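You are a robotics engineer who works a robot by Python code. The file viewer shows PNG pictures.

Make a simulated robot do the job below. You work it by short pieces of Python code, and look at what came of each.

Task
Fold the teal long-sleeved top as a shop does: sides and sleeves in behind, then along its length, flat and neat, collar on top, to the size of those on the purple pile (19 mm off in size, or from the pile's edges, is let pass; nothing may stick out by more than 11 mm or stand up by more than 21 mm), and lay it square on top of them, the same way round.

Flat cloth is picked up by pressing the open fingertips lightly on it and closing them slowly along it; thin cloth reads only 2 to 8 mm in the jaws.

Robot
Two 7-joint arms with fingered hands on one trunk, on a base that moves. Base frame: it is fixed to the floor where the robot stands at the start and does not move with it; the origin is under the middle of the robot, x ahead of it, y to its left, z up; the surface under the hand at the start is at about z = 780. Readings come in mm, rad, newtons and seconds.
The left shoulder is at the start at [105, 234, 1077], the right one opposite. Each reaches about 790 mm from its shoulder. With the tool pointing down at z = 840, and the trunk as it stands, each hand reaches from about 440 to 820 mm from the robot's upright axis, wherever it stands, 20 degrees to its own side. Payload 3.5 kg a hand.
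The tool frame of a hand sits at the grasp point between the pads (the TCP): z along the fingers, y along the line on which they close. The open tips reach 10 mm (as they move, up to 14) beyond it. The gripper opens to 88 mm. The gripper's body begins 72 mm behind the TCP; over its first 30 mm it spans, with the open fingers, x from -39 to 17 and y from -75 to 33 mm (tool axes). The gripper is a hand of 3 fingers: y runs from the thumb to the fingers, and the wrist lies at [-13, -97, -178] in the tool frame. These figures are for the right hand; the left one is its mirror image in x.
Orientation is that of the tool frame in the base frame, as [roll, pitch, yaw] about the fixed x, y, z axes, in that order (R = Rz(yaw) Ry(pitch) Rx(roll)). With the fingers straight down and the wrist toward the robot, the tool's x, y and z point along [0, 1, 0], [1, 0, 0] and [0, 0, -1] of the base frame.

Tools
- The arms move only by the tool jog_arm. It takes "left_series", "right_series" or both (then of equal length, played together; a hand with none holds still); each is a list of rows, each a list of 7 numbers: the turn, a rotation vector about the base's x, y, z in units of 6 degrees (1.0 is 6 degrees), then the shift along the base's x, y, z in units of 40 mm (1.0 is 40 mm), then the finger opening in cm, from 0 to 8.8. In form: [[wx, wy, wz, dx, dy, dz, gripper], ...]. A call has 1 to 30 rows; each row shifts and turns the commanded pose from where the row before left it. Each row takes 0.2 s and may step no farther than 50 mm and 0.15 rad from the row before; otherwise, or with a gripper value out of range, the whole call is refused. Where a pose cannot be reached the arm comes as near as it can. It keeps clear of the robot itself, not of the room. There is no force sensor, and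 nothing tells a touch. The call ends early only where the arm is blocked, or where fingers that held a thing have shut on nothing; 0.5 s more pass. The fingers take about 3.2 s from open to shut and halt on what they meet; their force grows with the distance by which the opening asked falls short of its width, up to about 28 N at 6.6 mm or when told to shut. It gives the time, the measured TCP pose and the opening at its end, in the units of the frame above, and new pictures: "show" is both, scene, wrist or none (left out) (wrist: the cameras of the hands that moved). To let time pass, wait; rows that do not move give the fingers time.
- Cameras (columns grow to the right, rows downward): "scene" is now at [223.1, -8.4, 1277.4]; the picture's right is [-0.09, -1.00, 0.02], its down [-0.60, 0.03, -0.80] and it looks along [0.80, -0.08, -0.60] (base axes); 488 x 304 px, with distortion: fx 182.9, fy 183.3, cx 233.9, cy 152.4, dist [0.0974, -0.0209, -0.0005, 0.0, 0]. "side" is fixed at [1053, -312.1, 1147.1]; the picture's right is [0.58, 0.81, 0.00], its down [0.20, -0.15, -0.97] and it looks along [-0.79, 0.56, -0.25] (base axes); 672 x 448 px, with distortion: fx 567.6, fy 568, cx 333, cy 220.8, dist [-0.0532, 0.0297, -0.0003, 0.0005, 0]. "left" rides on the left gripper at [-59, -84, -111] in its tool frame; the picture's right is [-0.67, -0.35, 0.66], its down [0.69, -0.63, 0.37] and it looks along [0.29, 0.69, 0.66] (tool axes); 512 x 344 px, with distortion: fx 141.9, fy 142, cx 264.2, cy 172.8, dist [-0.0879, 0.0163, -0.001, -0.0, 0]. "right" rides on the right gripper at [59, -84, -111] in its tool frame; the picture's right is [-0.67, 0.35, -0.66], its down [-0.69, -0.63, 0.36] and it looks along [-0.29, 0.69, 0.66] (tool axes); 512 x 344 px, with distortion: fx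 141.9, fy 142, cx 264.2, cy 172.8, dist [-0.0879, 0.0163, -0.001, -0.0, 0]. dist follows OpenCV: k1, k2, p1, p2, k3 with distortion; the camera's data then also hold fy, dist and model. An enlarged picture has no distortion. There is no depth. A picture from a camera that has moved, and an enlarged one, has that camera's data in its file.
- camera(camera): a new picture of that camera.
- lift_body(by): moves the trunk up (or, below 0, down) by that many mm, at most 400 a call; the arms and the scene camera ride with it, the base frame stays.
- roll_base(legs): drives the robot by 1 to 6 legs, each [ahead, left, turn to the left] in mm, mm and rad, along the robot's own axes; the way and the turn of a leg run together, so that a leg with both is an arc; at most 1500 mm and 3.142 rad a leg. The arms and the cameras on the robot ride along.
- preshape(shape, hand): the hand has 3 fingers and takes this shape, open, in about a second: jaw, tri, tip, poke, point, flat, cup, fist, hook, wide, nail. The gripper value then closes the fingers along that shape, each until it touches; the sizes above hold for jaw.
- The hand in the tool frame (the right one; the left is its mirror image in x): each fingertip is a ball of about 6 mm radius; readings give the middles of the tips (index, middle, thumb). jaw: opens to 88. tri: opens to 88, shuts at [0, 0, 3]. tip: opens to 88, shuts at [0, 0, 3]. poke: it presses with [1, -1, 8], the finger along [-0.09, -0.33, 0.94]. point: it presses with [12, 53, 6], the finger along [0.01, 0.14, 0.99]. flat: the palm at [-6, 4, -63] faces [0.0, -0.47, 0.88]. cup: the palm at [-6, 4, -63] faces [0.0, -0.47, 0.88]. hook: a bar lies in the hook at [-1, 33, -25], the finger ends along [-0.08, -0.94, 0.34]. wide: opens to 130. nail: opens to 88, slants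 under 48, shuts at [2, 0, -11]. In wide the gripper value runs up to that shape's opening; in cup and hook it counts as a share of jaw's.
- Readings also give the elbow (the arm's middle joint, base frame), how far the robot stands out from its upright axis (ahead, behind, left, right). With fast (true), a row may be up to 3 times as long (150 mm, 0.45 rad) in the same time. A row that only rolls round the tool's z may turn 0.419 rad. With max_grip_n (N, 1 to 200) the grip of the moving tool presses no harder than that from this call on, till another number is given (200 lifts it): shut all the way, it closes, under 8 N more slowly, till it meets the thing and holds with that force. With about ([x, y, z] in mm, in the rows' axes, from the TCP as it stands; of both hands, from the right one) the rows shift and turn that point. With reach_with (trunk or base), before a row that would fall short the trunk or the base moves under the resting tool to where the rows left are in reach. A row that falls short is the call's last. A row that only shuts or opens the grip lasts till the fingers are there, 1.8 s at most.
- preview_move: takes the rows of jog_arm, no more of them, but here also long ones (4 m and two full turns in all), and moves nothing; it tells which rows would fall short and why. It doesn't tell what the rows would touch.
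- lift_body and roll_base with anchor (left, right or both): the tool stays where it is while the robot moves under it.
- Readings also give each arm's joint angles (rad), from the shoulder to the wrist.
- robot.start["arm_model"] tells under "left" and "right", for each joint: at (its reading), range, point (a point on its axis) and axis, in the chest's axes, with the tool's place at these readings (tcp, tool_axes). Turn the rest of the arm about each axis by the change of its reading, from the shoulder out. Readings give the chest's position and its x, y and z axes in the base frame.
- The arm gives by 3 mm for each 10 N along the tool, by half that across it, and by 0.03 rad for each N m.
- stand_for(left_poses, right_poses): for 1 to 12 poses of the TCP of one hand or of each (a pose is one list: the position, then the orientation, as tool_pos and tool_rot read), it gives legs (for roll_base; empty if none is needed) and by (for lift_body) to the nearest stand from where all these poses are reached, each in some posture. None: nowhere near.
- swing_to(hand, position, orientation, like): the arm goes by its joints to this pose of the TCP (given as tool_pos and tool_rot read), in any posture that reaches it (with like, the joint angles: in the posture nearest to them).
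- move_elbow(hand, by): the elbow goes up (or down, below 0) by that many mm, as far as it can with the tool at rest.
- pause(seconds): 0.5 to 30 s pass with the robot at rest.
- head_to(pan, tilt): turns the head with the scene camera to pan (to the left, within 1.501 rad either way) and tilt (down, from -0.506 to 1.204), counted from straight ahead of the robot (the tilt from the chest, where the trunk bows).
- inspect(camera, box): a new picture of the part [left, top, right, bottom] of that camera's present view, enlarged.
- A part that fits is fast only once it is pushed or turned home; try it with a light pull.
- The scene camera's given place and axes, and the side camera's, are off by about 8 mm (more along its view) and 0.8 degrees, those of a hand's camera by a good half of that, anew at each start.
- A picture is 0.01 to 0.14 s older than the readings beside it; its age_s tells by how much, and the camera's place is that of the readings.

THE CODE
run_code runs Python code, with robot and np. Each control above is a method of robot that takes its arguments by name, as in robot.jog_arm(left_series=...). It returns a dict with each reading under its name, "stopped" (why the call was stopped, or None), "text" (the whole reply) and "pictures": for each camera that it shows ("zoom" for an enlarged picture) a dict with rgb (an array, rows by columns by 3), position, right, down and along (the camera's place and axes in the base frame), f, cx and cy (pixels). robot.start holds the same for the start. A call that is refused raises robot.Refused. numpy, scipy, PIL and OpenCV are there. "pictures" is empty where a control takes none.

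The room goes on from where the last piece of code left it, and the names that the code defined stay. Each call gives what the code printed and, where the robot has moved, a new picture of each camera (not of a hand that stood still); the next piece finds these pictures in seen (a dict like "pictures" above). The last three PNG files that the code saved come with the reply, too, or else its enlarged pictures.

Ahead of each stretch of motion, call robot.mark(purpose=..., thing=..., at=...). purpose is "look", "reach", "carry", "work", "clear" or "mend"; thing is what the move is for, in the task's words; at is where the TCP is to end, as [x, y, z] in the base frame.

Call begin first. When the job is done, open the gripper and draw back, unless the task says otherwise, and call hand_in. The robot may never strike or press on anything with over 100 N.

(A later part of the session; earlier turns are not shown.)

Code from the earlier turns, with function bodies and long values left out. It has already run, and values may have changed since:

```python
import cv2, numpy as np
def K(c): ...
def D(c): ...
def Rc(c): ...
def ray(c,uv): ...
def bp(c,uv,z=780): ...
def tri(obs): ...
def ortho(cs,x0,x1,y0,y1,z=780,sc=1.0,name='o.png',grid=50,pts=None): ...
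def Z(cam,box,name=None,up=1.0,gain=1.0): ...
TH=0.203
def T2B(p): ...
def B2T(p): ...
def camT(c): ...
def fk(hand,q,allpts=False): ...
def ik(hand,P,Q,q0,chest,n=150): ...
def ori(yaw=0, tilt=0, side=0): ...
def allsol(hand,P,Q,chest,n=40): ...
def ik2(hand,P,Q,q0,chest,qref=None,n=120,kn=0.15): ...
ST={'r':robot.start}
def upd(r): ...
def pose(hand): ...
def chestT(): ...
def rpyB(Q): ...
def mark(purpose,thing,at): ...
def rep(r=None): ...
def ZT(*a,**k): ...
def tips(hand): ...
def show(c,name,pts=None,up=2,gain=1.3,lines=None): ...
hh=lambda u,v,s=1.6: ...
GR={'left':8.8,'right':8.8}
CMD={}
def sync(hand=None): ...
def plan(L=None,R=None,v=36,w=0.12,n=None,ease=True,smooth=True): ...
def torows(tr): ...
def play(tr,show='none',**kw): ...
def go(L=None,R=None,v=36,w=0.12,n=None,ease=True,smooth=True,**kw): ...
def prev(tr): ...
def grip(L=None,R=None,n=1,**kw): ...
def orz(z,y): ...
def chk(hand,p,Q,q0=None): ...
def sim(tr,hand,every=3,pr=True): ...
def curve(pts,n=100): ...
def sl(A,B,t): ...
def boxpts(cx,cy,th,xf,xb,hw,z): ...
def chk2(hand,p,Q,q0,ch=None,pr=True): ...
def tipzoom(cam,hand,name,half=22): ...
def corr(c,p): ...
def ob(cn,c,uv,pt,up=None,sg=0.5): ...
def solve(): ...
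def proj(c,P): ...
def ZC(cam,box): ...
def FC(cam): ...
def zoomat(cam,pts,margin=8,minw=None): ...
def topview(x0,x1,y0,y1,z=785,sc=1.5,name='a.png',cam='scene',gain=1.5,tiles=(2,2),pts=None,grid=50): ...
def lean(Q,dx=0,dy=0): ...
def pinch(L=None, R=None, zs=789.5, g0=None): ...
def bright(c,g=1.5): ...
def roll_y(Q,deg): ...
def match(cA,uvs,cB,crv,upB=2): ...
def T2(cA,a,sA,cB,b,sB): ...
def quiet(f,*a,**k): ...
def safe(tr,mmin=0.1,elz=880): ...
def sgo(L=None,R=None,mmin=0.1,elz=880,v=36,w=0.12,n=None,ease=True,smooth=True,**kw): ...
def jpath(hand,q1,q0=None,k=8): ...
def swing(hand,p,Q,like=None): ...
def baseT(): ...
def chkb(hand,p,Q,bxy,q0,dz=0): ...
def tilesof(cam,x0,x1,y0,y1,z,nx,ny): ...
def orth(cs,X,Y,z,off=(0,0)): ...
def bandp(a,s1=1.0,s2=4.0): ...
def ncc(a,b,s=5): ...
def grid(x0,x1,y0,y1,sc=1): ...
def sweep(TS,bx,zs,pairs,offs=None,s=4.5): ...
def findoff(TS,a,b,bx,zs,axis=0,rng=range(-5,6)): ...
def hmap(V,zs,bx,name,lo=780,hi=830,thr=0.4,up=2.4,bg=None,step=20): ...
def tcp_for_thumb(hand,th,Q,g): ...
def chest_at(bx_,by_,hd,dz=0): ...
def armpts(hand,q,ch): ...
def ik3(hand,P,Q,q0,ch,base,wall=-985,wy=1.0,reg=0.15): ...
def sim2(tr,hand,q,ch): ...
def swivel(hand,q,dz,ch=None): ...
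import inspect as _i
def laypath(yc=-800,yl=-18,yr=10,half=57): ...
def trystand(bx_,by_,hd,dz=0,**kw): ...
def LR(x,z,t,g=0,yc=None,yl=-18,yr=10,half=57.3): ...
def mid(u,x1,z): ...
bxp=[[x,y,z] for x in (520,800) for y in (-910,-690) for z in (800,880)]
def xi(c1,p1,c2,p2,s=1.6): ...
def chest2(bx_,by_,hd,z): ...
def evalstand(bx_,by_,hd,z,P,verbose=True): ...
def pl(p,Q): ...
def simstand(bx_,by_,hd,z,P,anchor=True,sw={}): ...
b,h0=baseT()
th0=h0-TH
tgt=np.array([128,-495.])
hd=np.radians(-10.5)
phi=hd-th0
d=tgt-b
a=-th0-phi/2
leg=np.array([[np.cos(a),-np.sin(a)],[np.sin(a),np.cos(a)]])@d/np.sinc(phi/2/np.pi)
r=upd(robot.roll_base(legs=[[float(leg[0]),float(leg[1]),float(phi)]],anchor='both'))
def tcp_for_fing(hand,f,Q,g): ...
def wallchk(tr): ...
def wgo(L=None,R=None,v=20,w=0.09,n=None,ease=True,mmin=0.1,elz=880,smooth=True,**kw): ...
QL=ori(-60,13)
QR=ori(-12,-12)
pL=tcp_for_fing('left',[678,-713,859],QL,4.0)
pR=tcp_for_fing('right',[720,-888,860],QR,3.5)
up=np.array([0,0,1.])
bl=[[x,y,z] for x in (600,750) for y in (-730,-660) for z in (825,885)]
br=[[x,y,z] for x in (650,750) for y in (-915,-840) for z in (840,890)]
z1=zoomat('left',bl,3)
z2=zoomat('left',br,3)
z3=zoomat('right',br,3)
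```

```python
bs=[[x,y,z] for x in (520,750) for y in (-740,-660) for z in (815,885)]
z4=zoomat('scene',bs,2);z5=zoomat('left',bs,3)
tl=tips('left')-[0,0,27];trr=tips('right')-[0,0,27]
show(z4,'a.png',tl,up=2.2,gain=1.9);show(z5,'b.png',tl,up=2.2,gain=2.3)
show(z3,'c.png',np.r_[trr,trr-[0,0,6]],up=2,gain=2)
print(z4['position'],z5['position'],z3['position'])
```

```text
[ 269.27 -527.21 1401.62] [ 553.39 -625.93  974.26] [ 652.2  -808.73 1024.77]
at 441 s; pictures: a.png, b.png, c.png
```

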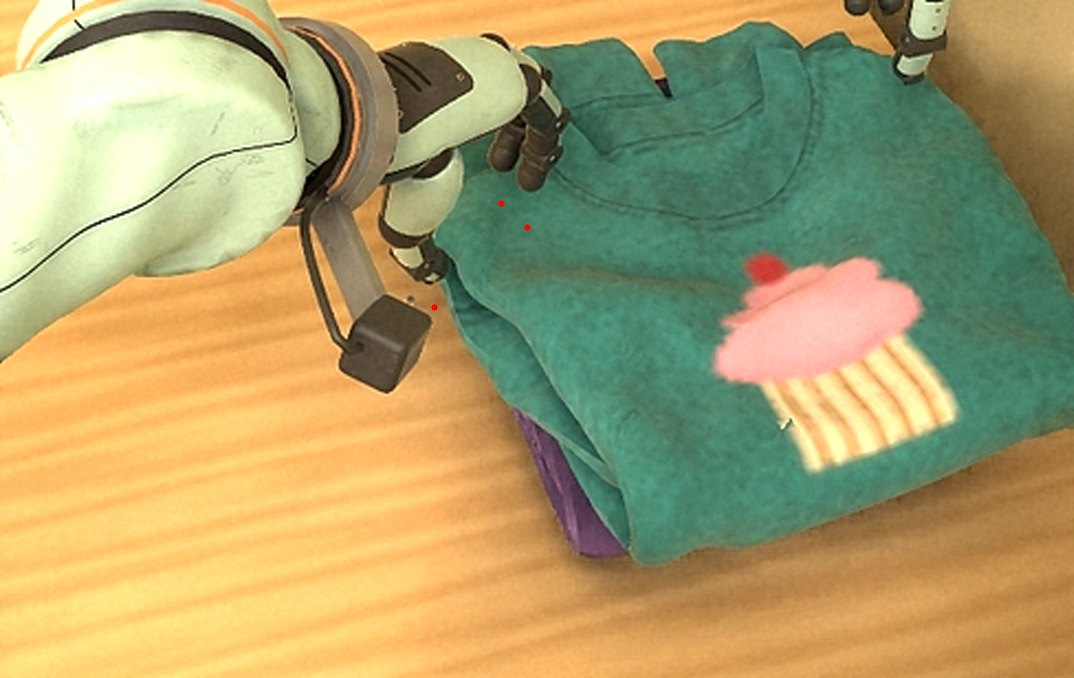

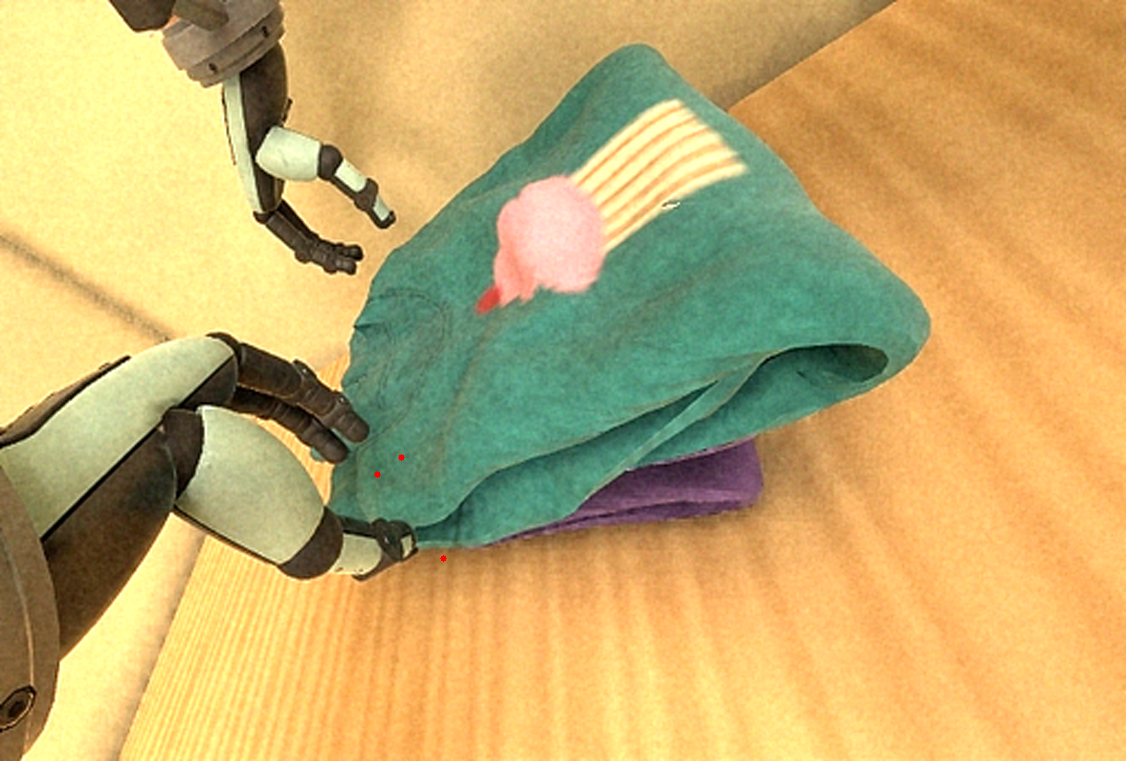

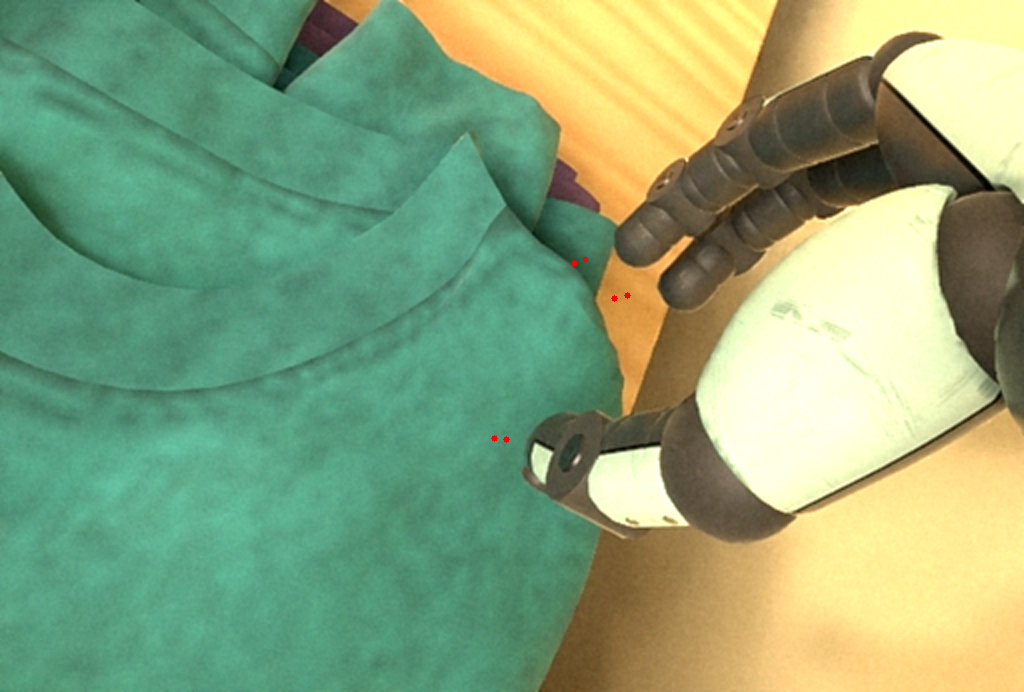

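```python
def curvetri(cA,ptsA,sA,cB,ptsB,sB):
    B=np.array(ptsB,float);t=np.linspace(0,len(B)-1,200);Bd=np.c_[np.interp(t,range(len(B)),B[:,0]),np.interp(t,range(len(B)),B[:,1])]
    for a in ptsA:
        best=None
        for b in Bd:
            P,e=tri([(cA,hh(a[0],a[1],sA)),(cB,hh(b[0],b[1],sB))])
            if best is None or max(e)<best[1]: best=(P,max(e),b)
        print(a,best[2].round(),best[0].round(1),round(best[1],1))
print('sleeve edge');curvetri(z4,[(447,300),(465,345),(505,397),(530,418)],2.2,z5,[(415,547),(480,546),(530,530),(578,512),(612,478),(660,445)],2.2)
print('side fold');curvetri(z4,[(455,265),(480,303),(515,327),(550,385),(600,455)],2.2,z5,[(400,528),(440,522),(465,505),(490,475),(540,456),(620,425),(700,390),(780,352)],2.2)
```

```text
sleeve edge
(447, 300) [443. 547.] [ 661.  -680.   835.5] 0.1
(465, 345) [489. 543.] [ 640.8 -680.8  832. ] 0.0
(505, 397) [550. 523.] [ 621.2 -691.1  819.6] 0.0
(530, 418) [564. 517.] [ 628.6 -706.7  786.7] 0.0
side fold
(455, 265) [413. 526.] [ 666.4 -684.6  849.7] 0.1
(480, 303) [453. 513.] [ 648.2 -688.8  846.6] 0.1
(515, 327) [484. 482.] [ 629.2 -695.8  853.4] 0.0
(550, 385) [563. 447.] [ 596.  -696.7  861.7] 0.1
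(600, 455) [684. 397.] [ 563.8 -703.3  860.7] 0.0
at 441 s; pictures: none, as the robot has not moved
```

```python
QL=ori(-60,23);QR=ori(-12,-12)
fL=np.array([677,-713,859.]);fR=np.array([722,-887,860.])
pL=tcp_for_fing('left',fL,QL,4.6);pR=tcp_for_fing('right',fR,QR,3.6);print(pL,pR,tcp_for_thumb('left',[0,0,0],QL,4.6))
wgo([(pL+up*9,QL,4.6),(pL,QL,4.6)],[(pR+up*9,QR,3.6),(pR,QR,3.6)],v=7,w=0.06)
print(tips('left'),tips('right'))
z1=zoomat('left',bl,3);z2=zoomat('left',br,3);z3=zoomat('right',br,3)
show(z1,'a.png',None,up=2,gain=2.3);show(z2,'b.png',None,up=2,gain=2.3);show(z3,'c.png',None,up=2,gain=2)
```

```text
[ 661.39 -689.97  850.15] [ 700.   -880.28  867.63] [ 13.28 -23.01  12.91]
right elbow y -836 wrist y -882
left max ep 0.0 er 0.000 min margin 0.65 min elbow z 1014 end q [ 0.9   0.25 -0.96  1.21  0.77 -0.54  0.33] el [ 454. -298. 1014.]
right max ep 0.0 er 0.000 min margin 0.71 min elbow z 1027 end q [ 0.87  0.32  0.03  1.    0.74 -1.62  0.56] el [ 359. -836. 1027.]
rows 7 OK
left at [ 660.7 -689.7  850. ] err [-0.7  0.3 -0.2] 0.006 w 44.6 t 442.5
right at [ 700.5 -880.3  867.6] err [ 0.5 -0.  -0. ] 0.003 w 35.6 t 442.5
[[ 670.   -717.17  858.46]
 [ 682.19 -709.7   859.  ]
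 [ 648.06 -668.25  835.65]] [[ 723.64 -879.99  859.26]
 [ 721.13 -894.17  859.6 ]
 [ 676.22 -874.77  869.68]]
at 442 s; pictures: scene, right, left, side, a.png, b.png, c.png
```

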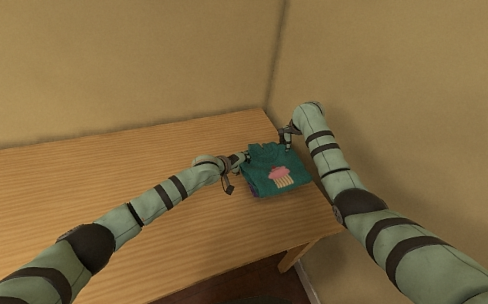

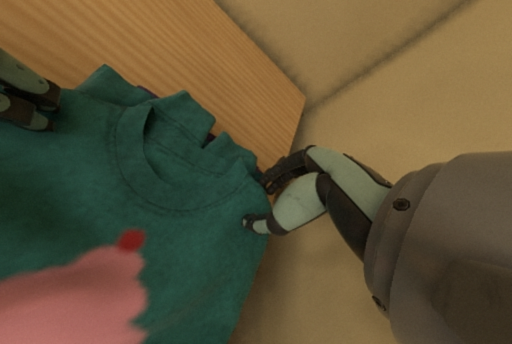

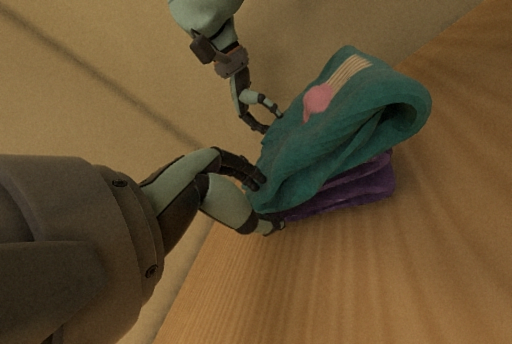

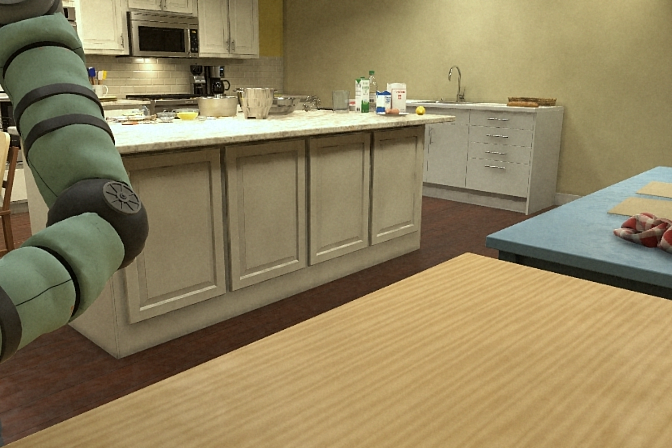

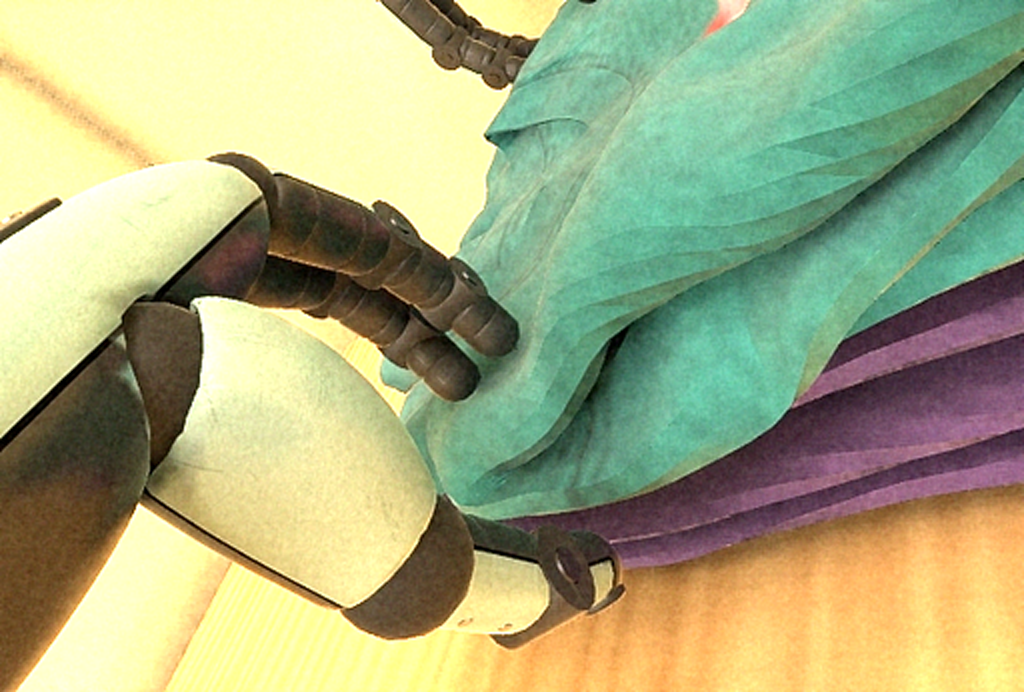

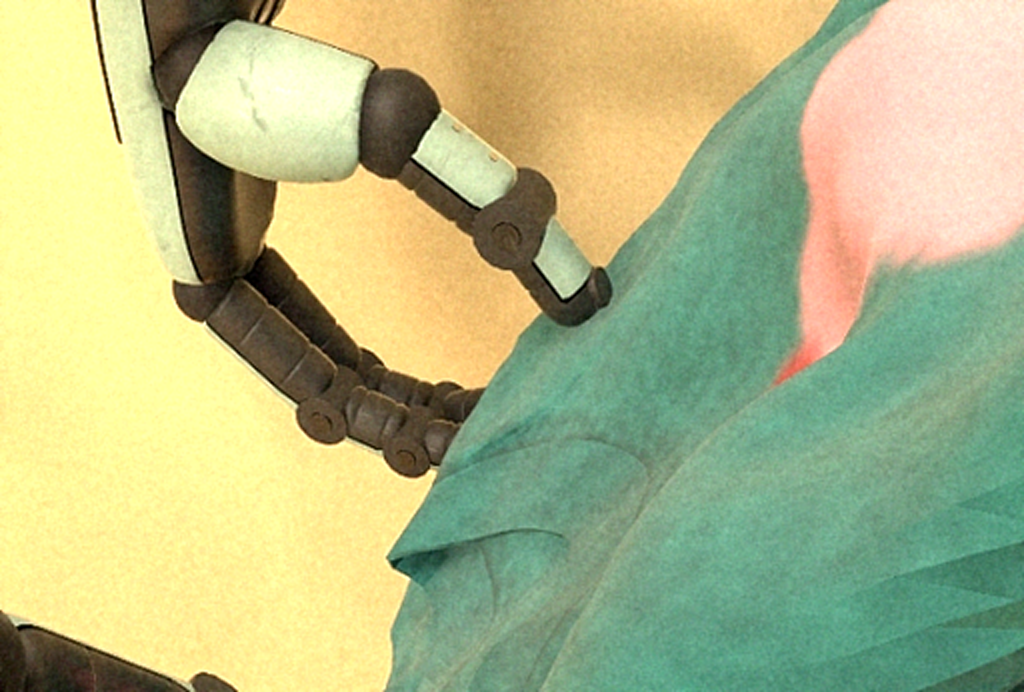

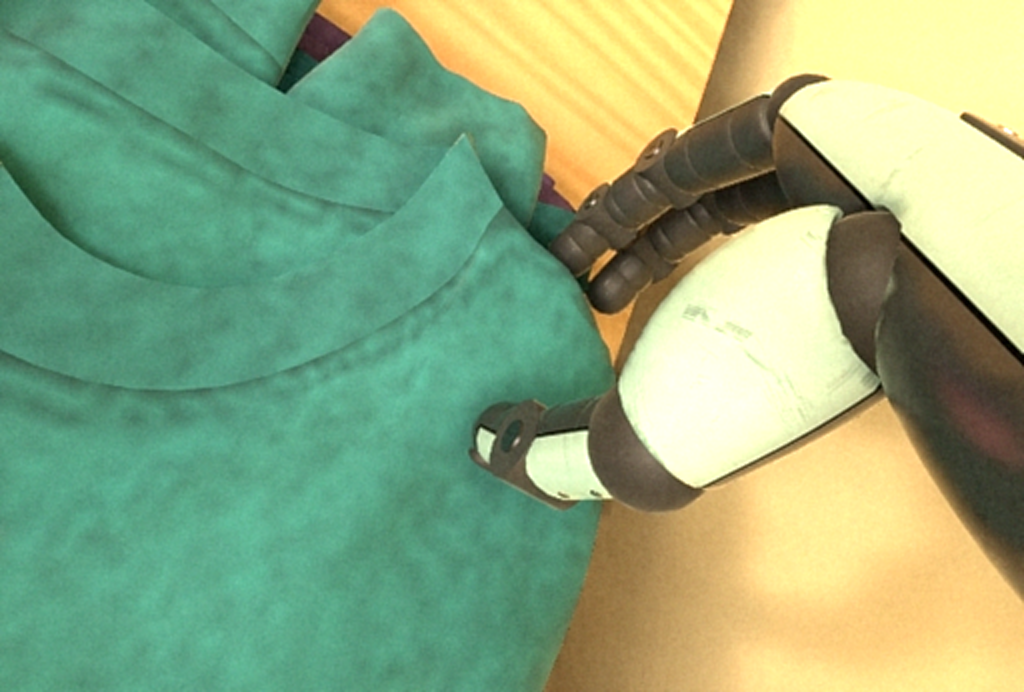

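```python
N=9;L=[];R=[]
for k in range(1,N+1):
    u=k/N;gl=4.6-4.0*u;gr=3.6-3.0*u
    L.append((tcp_for_fing('left',fL+[1*u,1*u,6*max(0,u-0.4)/0.6],QL,gl),QL,gl))
    R.append((tcp_for_fing('right',fR+[-15*u,3*u,4*u],QR,gr),QR,gr))
tr={h:(np.array([CMD[h][0]]+[w[0] for w in W_]),np.array([CMD[h][1]]+[w[1] for w in W_]),np.array([GR[h]]+[w[2] for w in W_])) for h,W_ in (('left',L),('right',R))}
for h in tr: tr[h][2][-1]=0
if safe(tr): play(tr,max_grip_n=12)
grip(L=0,R=0)
print(tips('left'),tips('right'))
z1=zoomat('left',bl,3);z2=zoomat('scene',bxp,3);z3=zoomat('right',br,3)
show(z1,'a.png',None,up=2,gain=2.3);show(z2,'b.png',None,up=2.2,gain=1.8);show(z3,'c.png',None,up=2,gain=2)
```

```text
left max ep 0.0 er 0.000 min margin 0.62 min elbow z 1015 end q [ 0.97  0.22 -0.97  1.14  0.82 -0.54  0.33] el [ 463. -313. 1028.]
right max ep 0.0 er 0.000 min margin 0.71 min elbow z 1027 end q [ 0.87  0.32  0.03  1.01  0.75 -1.62  0.57] el [ 359. -836. 1027.]
rows 9 OK
left at [ 671.3 -704.6  864. ] err [-0.3  0.3  0. ] 0.006 w 10.5 t 445.4
right at [ 698.8 -880.4  868.7] err [-0.6 -0.   0.2] 0.003 w 5.1 t 445.4
grip {'left_series': 9.2, 'right_series': 4.9} None t 445.9
[[ 671.81 -715.5   865.01]
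 [ 683.74 -707.98  864.94]
 [ 668.38 -701.44  861.14]] [[ 706.71 -876.11  864.48]
 [ 701.97 -890.34  865.17]
 [ 696.02 -879.06  868.2 ]]
at 446 s; pictures: scene, right, left, side, a.png, b.png, c.png
```

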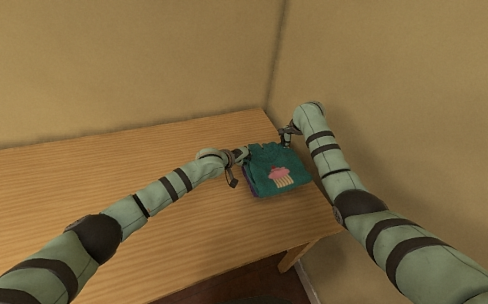

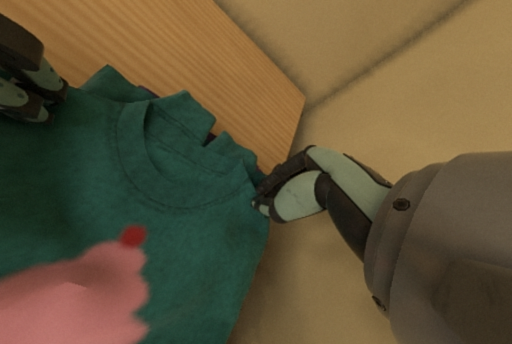

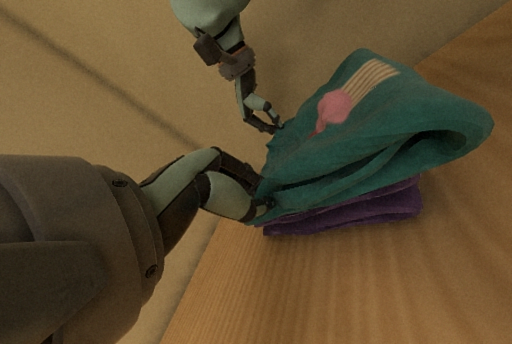

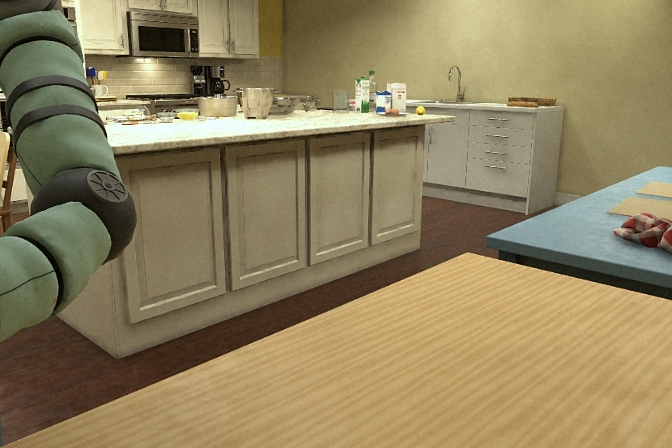

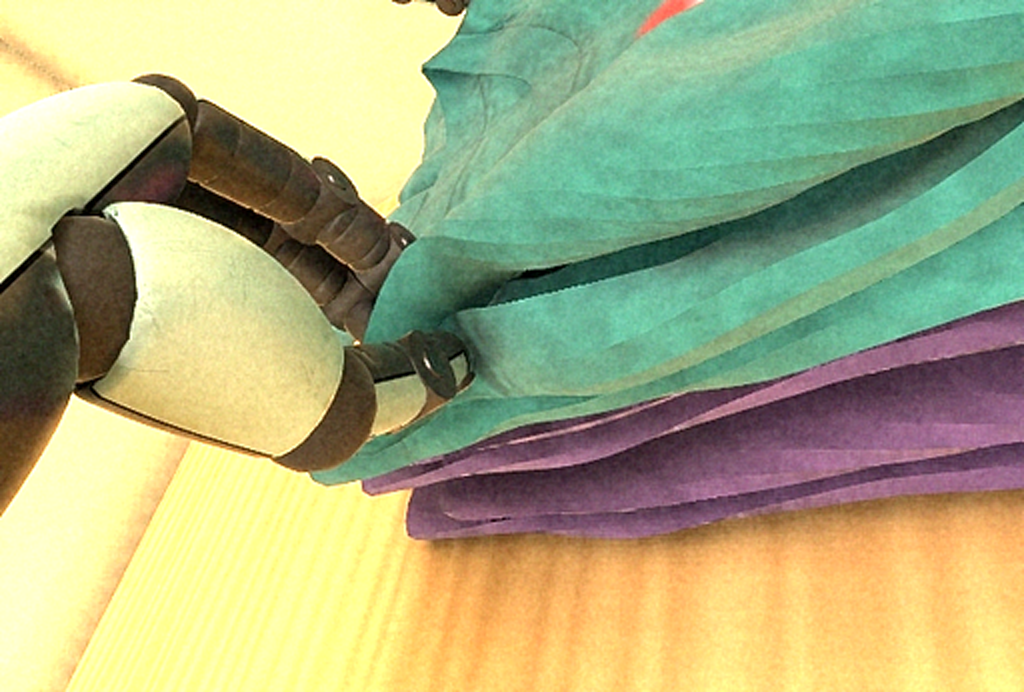

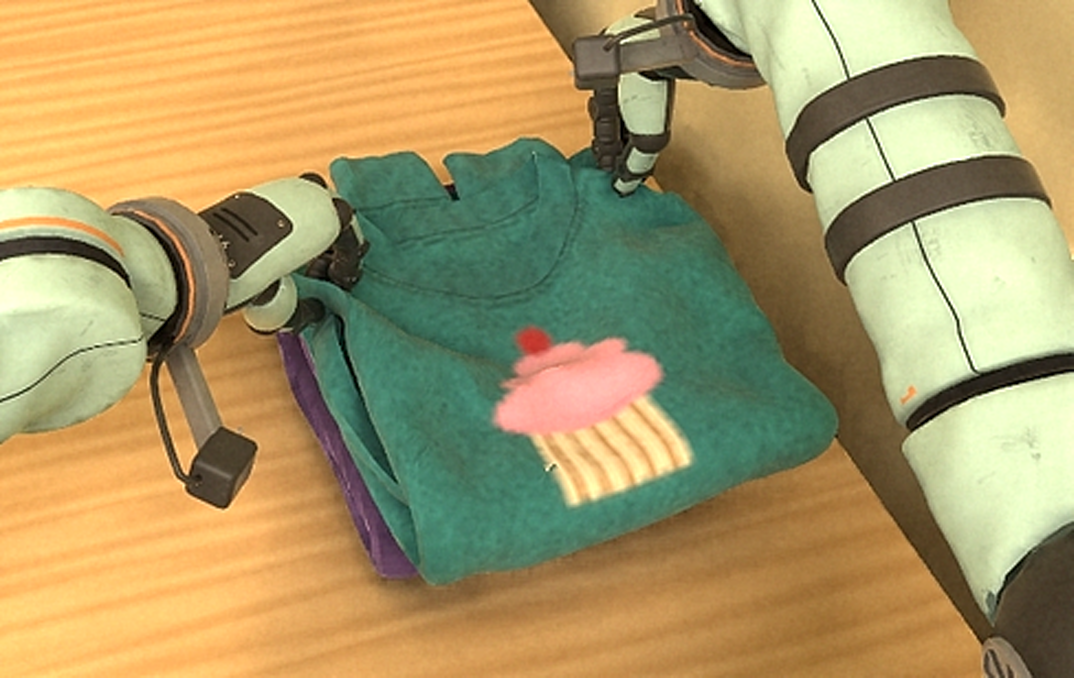

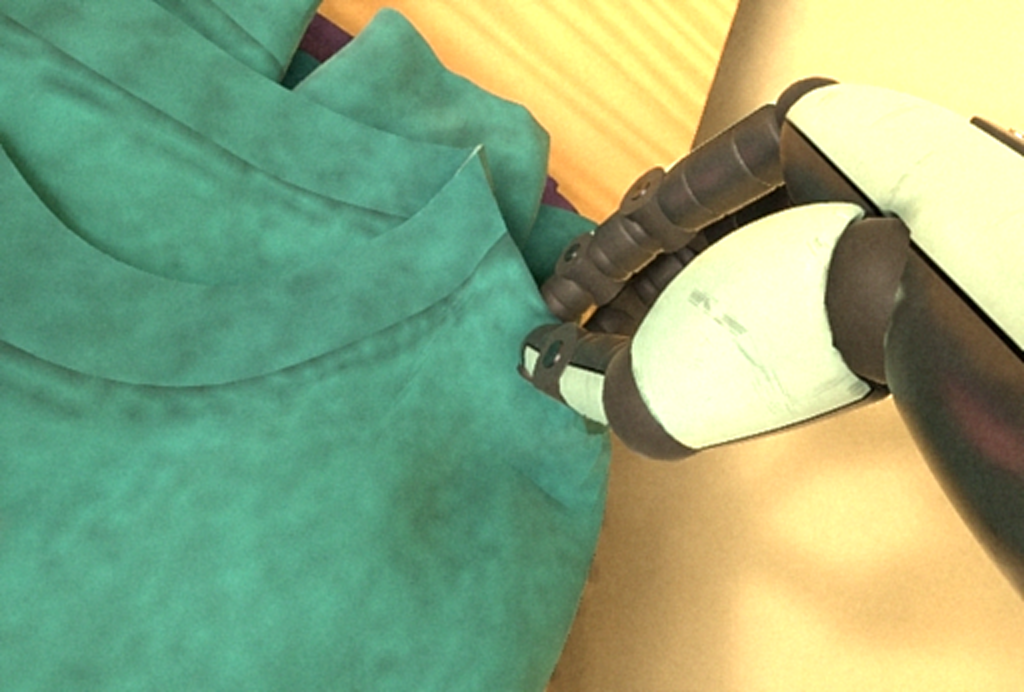

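```python
mark('work','collar half of the teal top',[716,-716,866])
pL,pR=CMD['left'][0].copy(),CMD['right'][0].copy()
L=[(pL+[6,0,14],QL,0),(pL+[22,-1,26],ori(-58,22),0),(pL+[40,-5,28],ori(-56,20),0)]
R=[(pR+[10,0,12],QR,0),(pR+[28,1,22],ori(-10,-10),0),(pR+[46,6,24],ori(-8,-8),0)]
wgo(L,R,v=6,w=0.06)
rep()
z1=zoomat('left',bxp,3);z2=zoomat('scene',bxp,3);z3=zoomat('right',[[x,y,z] for x in (690,790) for y in (-915,-700) for z in (840,890)],3)
show(z1,'a.png',None,up=2,gain=2.3);show(z2,'b.png',None,up=2.2,gain=1.8);show(z3,'c.png',None,up=2,gain=2)
```

```text
right elbow y -835 wrist y -881
left max ep 0.0 er 0.000 min margin 0.58 min elbow z 1027 end q [ 1.1   0.18 -0.96  0.99  0.93 -0.6   0.34] el [ 480. -339. 1061.]
right max ep 0.0 er 0.000 min margin 0.71 min elbow z 1028 end q [ 1.03  0.33 -0.01  0.77  0.73 -1.43  0.42] el [ 390. -831. 1068.]
rows 11 OK
left at [ 711.7 -710.2  892.4] err [ 0.1 -0.3  0.4] 0.005 w 9.2 t 448.8
right at [ 745.1 -874.   893. ] err [-0.3  0.4  0.5] 0.004 w 4.6 t 448.8
t 448.8 stopped None
left [ 711.7 -710.2  892.4] y [ 0.53 -0.78  0.35] z [ 0.2  -0.28 -0.94] w 9.2 q [ 1.08  0.18 -0.92  1.02  0.88 -0.64  0.35] el [ 477. -336. 1055.]
right [ 745.1 -874.   893. ] y [ 0.98 -0.14 -0.14] z [-0.14  0.02 -0.99] w 4.6 q [ 1.01  0.32  0.02  0.82  0.72 -1.47  0.44] el [ 387. -829. 1063.]
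at 449 s; pictures: scene, right, left, side, a.png, b.png, c.png
```

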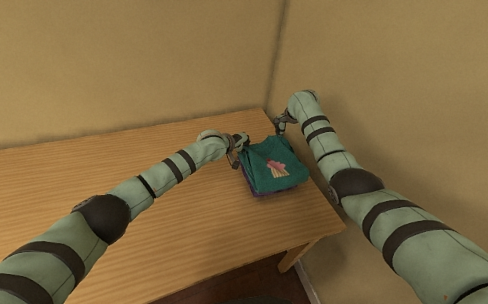

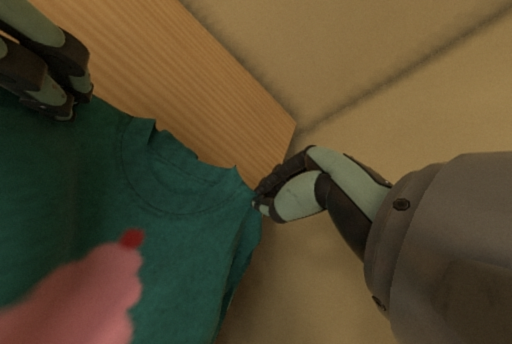

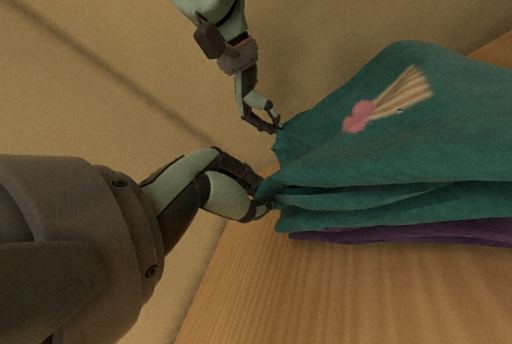

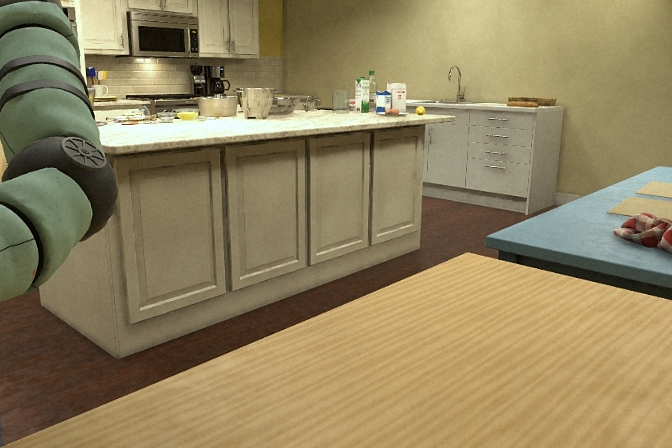

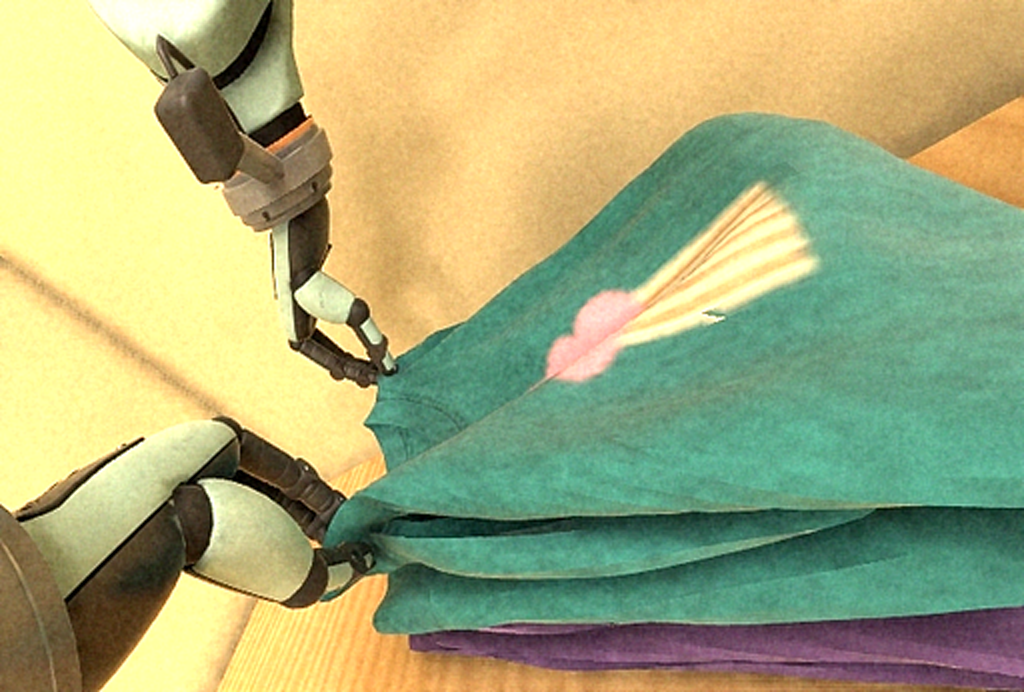

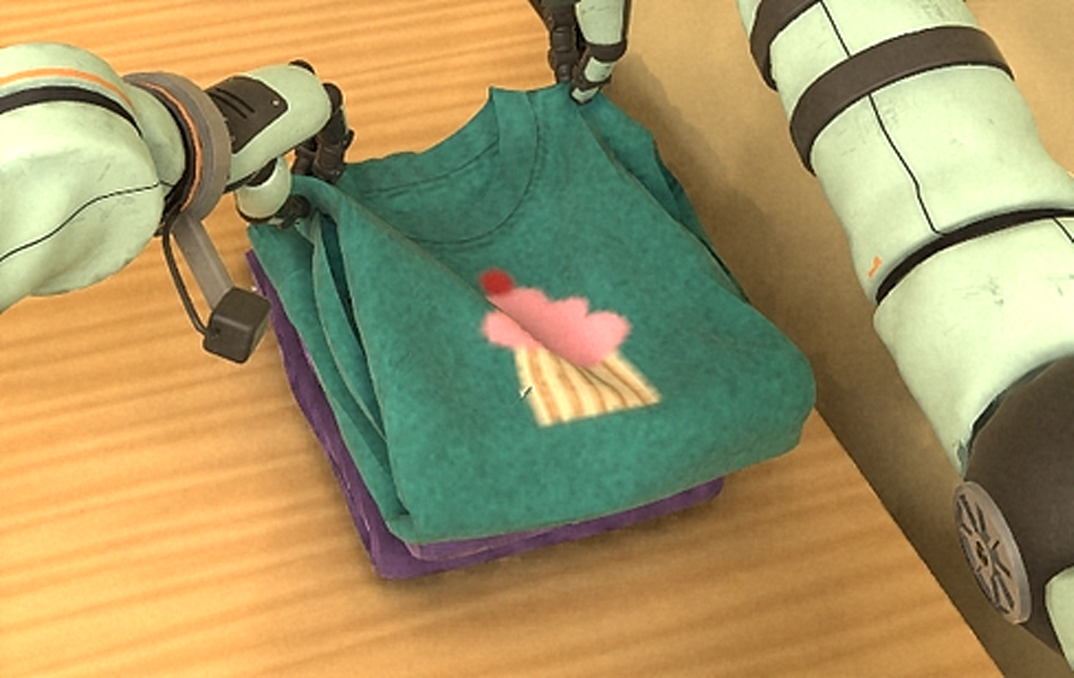

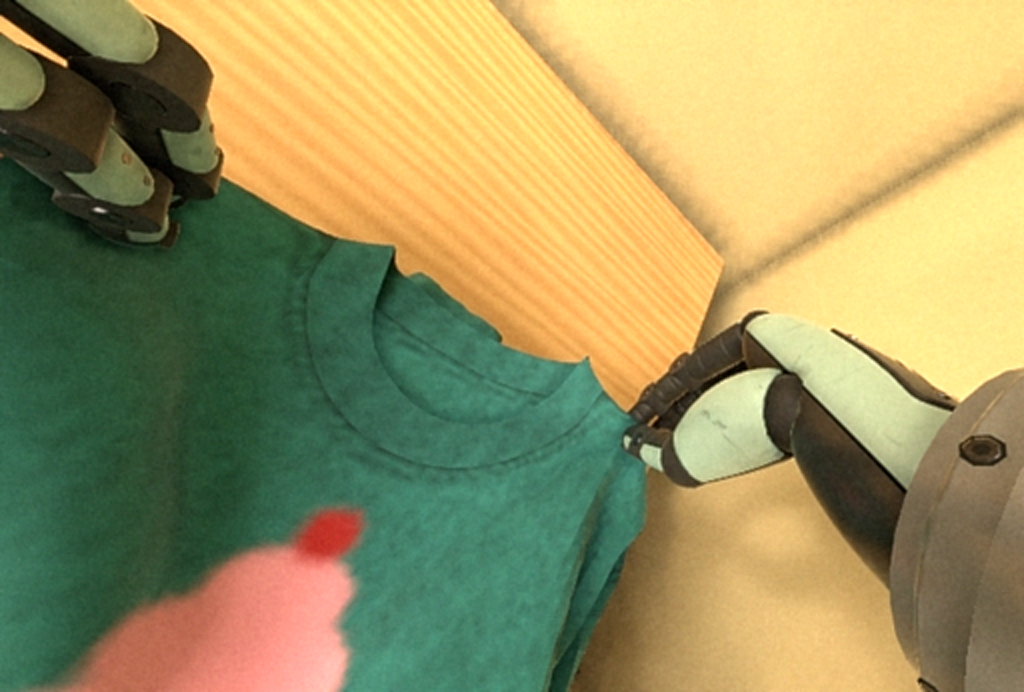

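```python
print('R tip');T2(z2,(490,87),2.2,z3,(587,356),2);T2(z1,(364,424),2,z3,(587,356),2)
print('cherry');T2(z2,(496,282),2.2,z3,(331,533),2)
print('L tip by height',[bp(z3,hh(395,246,2),z).round() for z in (860,870,880)])
print('cuff',[bp(z3,hh(417,273,2),z).round() for z in (840,846)],[bp(z3,hh(500,338,2),z).round() for z in (840,846)])
print('print corners');T2(z2,(540,426),2.2,z1,(820,265),2);T2(z2,(662,401),2.2,z1,(762,181),2)
print('hem L');T2(z2,(247,226),2.2,z1,(374,625),2)
topview(500,820,-950,-650,z=860,sc=2.8,name='a.png',gain=1.8,tiles=(1,1),grid=20)
topview(600,820,-950,-700,z=868,sc=3.5,name='b.png',cam='right',gain=2,tiles=(1,1),grid=20)
c=FC('left');show(c,'c.png',None,up=2,gain=2.3)
```

```text
R tip
(490, 87) (587, 356) [ 764.1 -831.7  887.1] [0.1 0.1]
(364, 424) (587, 356) [ 766.2 -833.1  882.5] [0.7 0.7]
cherry
(496, 282) (331, 533) [ 664.7 -794.9  855.6] [0.2 0.2]
L tip by height [array([[ 766., -739.,  860.]]), array([[ 761., -743.,  870.]]), array([[ 756., -747.,  880.]])]
cuff [array([[ 771., -746.,  840.]]), array([[ 769., -748.,  846.]])] [array([[ 768., -795.,  840.]]), array([[ 765., -795.,  846.]])]
print corners
(540, 426) (820, 265) [ 567.4 -767.7  879.7] [0.3 0.3]
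(662, 401) (762, 181) [ 563.  -823.8  880.2] [0.8 0.8]
hem L
(247, 226) (374, 625) [ 744.4 -694.5  843.7] [1.2 1.2]
at 449 s; pictures: a.png, b.png, c.png
```

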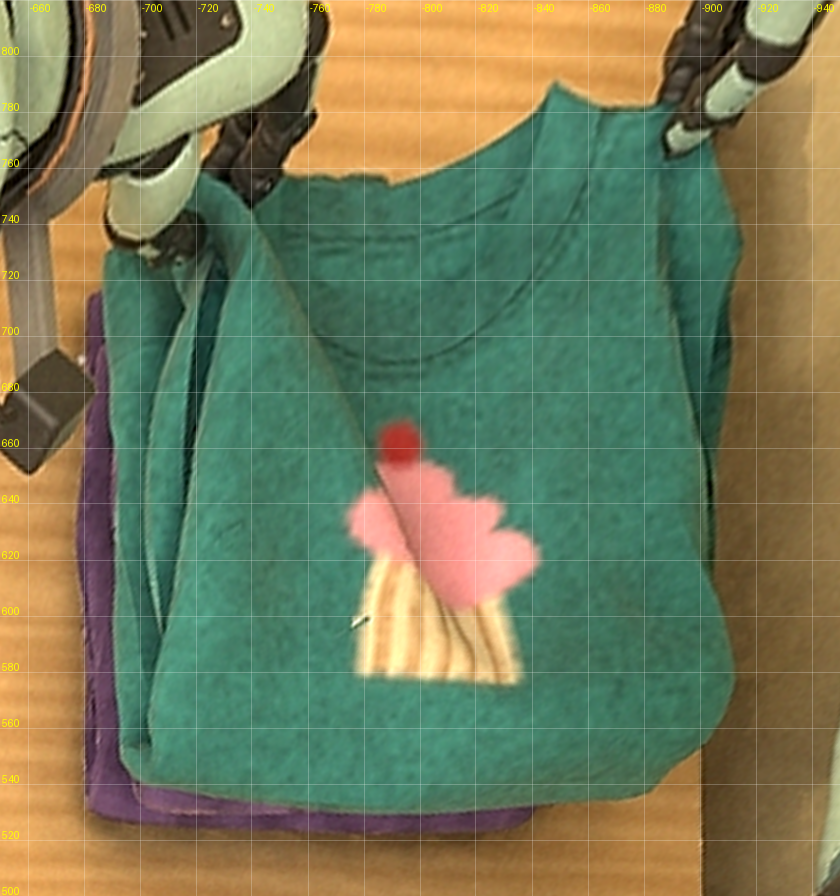

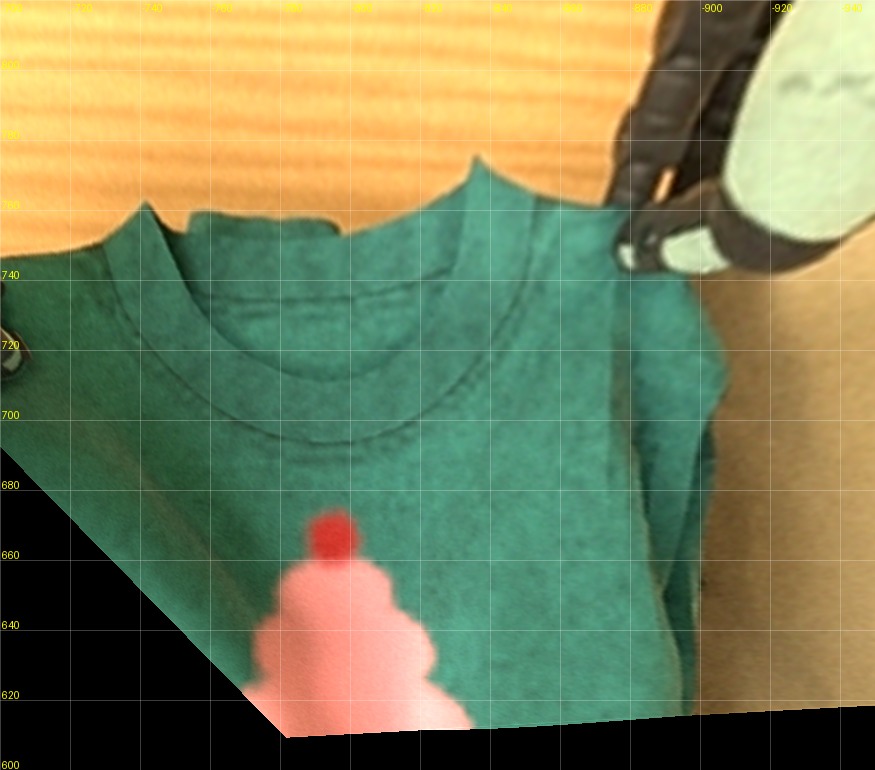

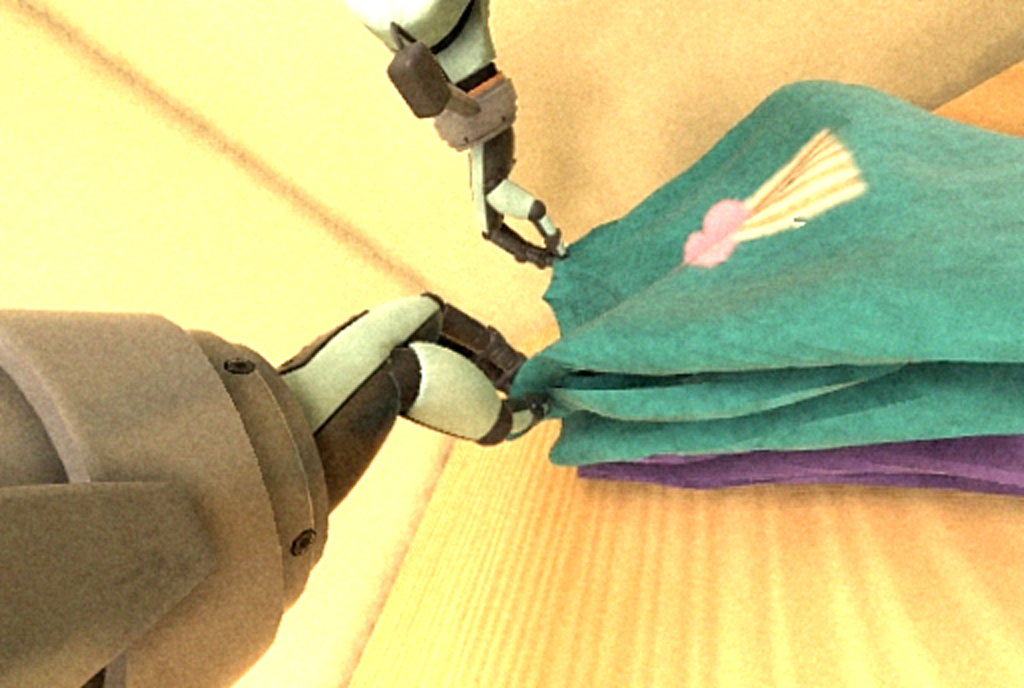

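```python
L=[([713,-713,892],ori(-56,20),0),([714,-716,892],ori(-56,20),0)]
R=[([744,-868,908],ori(-8,-8),0),([743,-858,920],ori(-8,-8),0)]
wgo(L,R,v=6,w=0.06)
rep()
topview(600,820,-950,-700,z=868,sc=3.5,name='b.png',cam='right',gain=2,tiles=(1,1),grid=20)
z2=zoomat('scene',bxp,3);show(z2,'a.png',None,up=2.2,gain=1.8)
```

```text
right elbow y -829 wrist y -876
left max ep 0.0 er 0.000 min margin 0.56 min elbow z 1058 end q [ 1.12  0.16 -0.95  0.94  0.94 -0.59  0.31] el [ 480. -347. 1063.]
right max ep 0.0 er 0.000 min margin 0.71 min elbow z 1063 end q [ 1.02  0.3   0.02  0.9   0.74 -1.58  0.51] el [ 389. -826. 1063.]
rows 7 OK
left at [ 713.8 -715.4  893. ] err [-0.2  0.6  1. ] 0.005 w 9.2 t 451.7
right at [ 742.6 -857.6  920.2] err [-0.4  0.4  0.2] 0.004 w 4.6 t 451.7
t 451.7 stopped None
left [ 713.8 -715.4  893. ] y [ 0.53 -0.78  0.35] z [ 0.2  -0.28 -0.94] w 9.2 q [ 1.09  0.16 -0.92  0.98  0.9  -0.62  0.34] el [ 477. -342. 1059.]
right [ 742.6 -857.6  920.2] y [ 0.98 -0.14 -0.14] z [-0.14  0.02 -0.99] w 4.6 q [ 1.    0.3   0.04  0.94  0.73 -1.61  0.52] el [ 387. -823. 1060.]
at 453 s; pictures: scene, right, left, side, b.png, a.png
```

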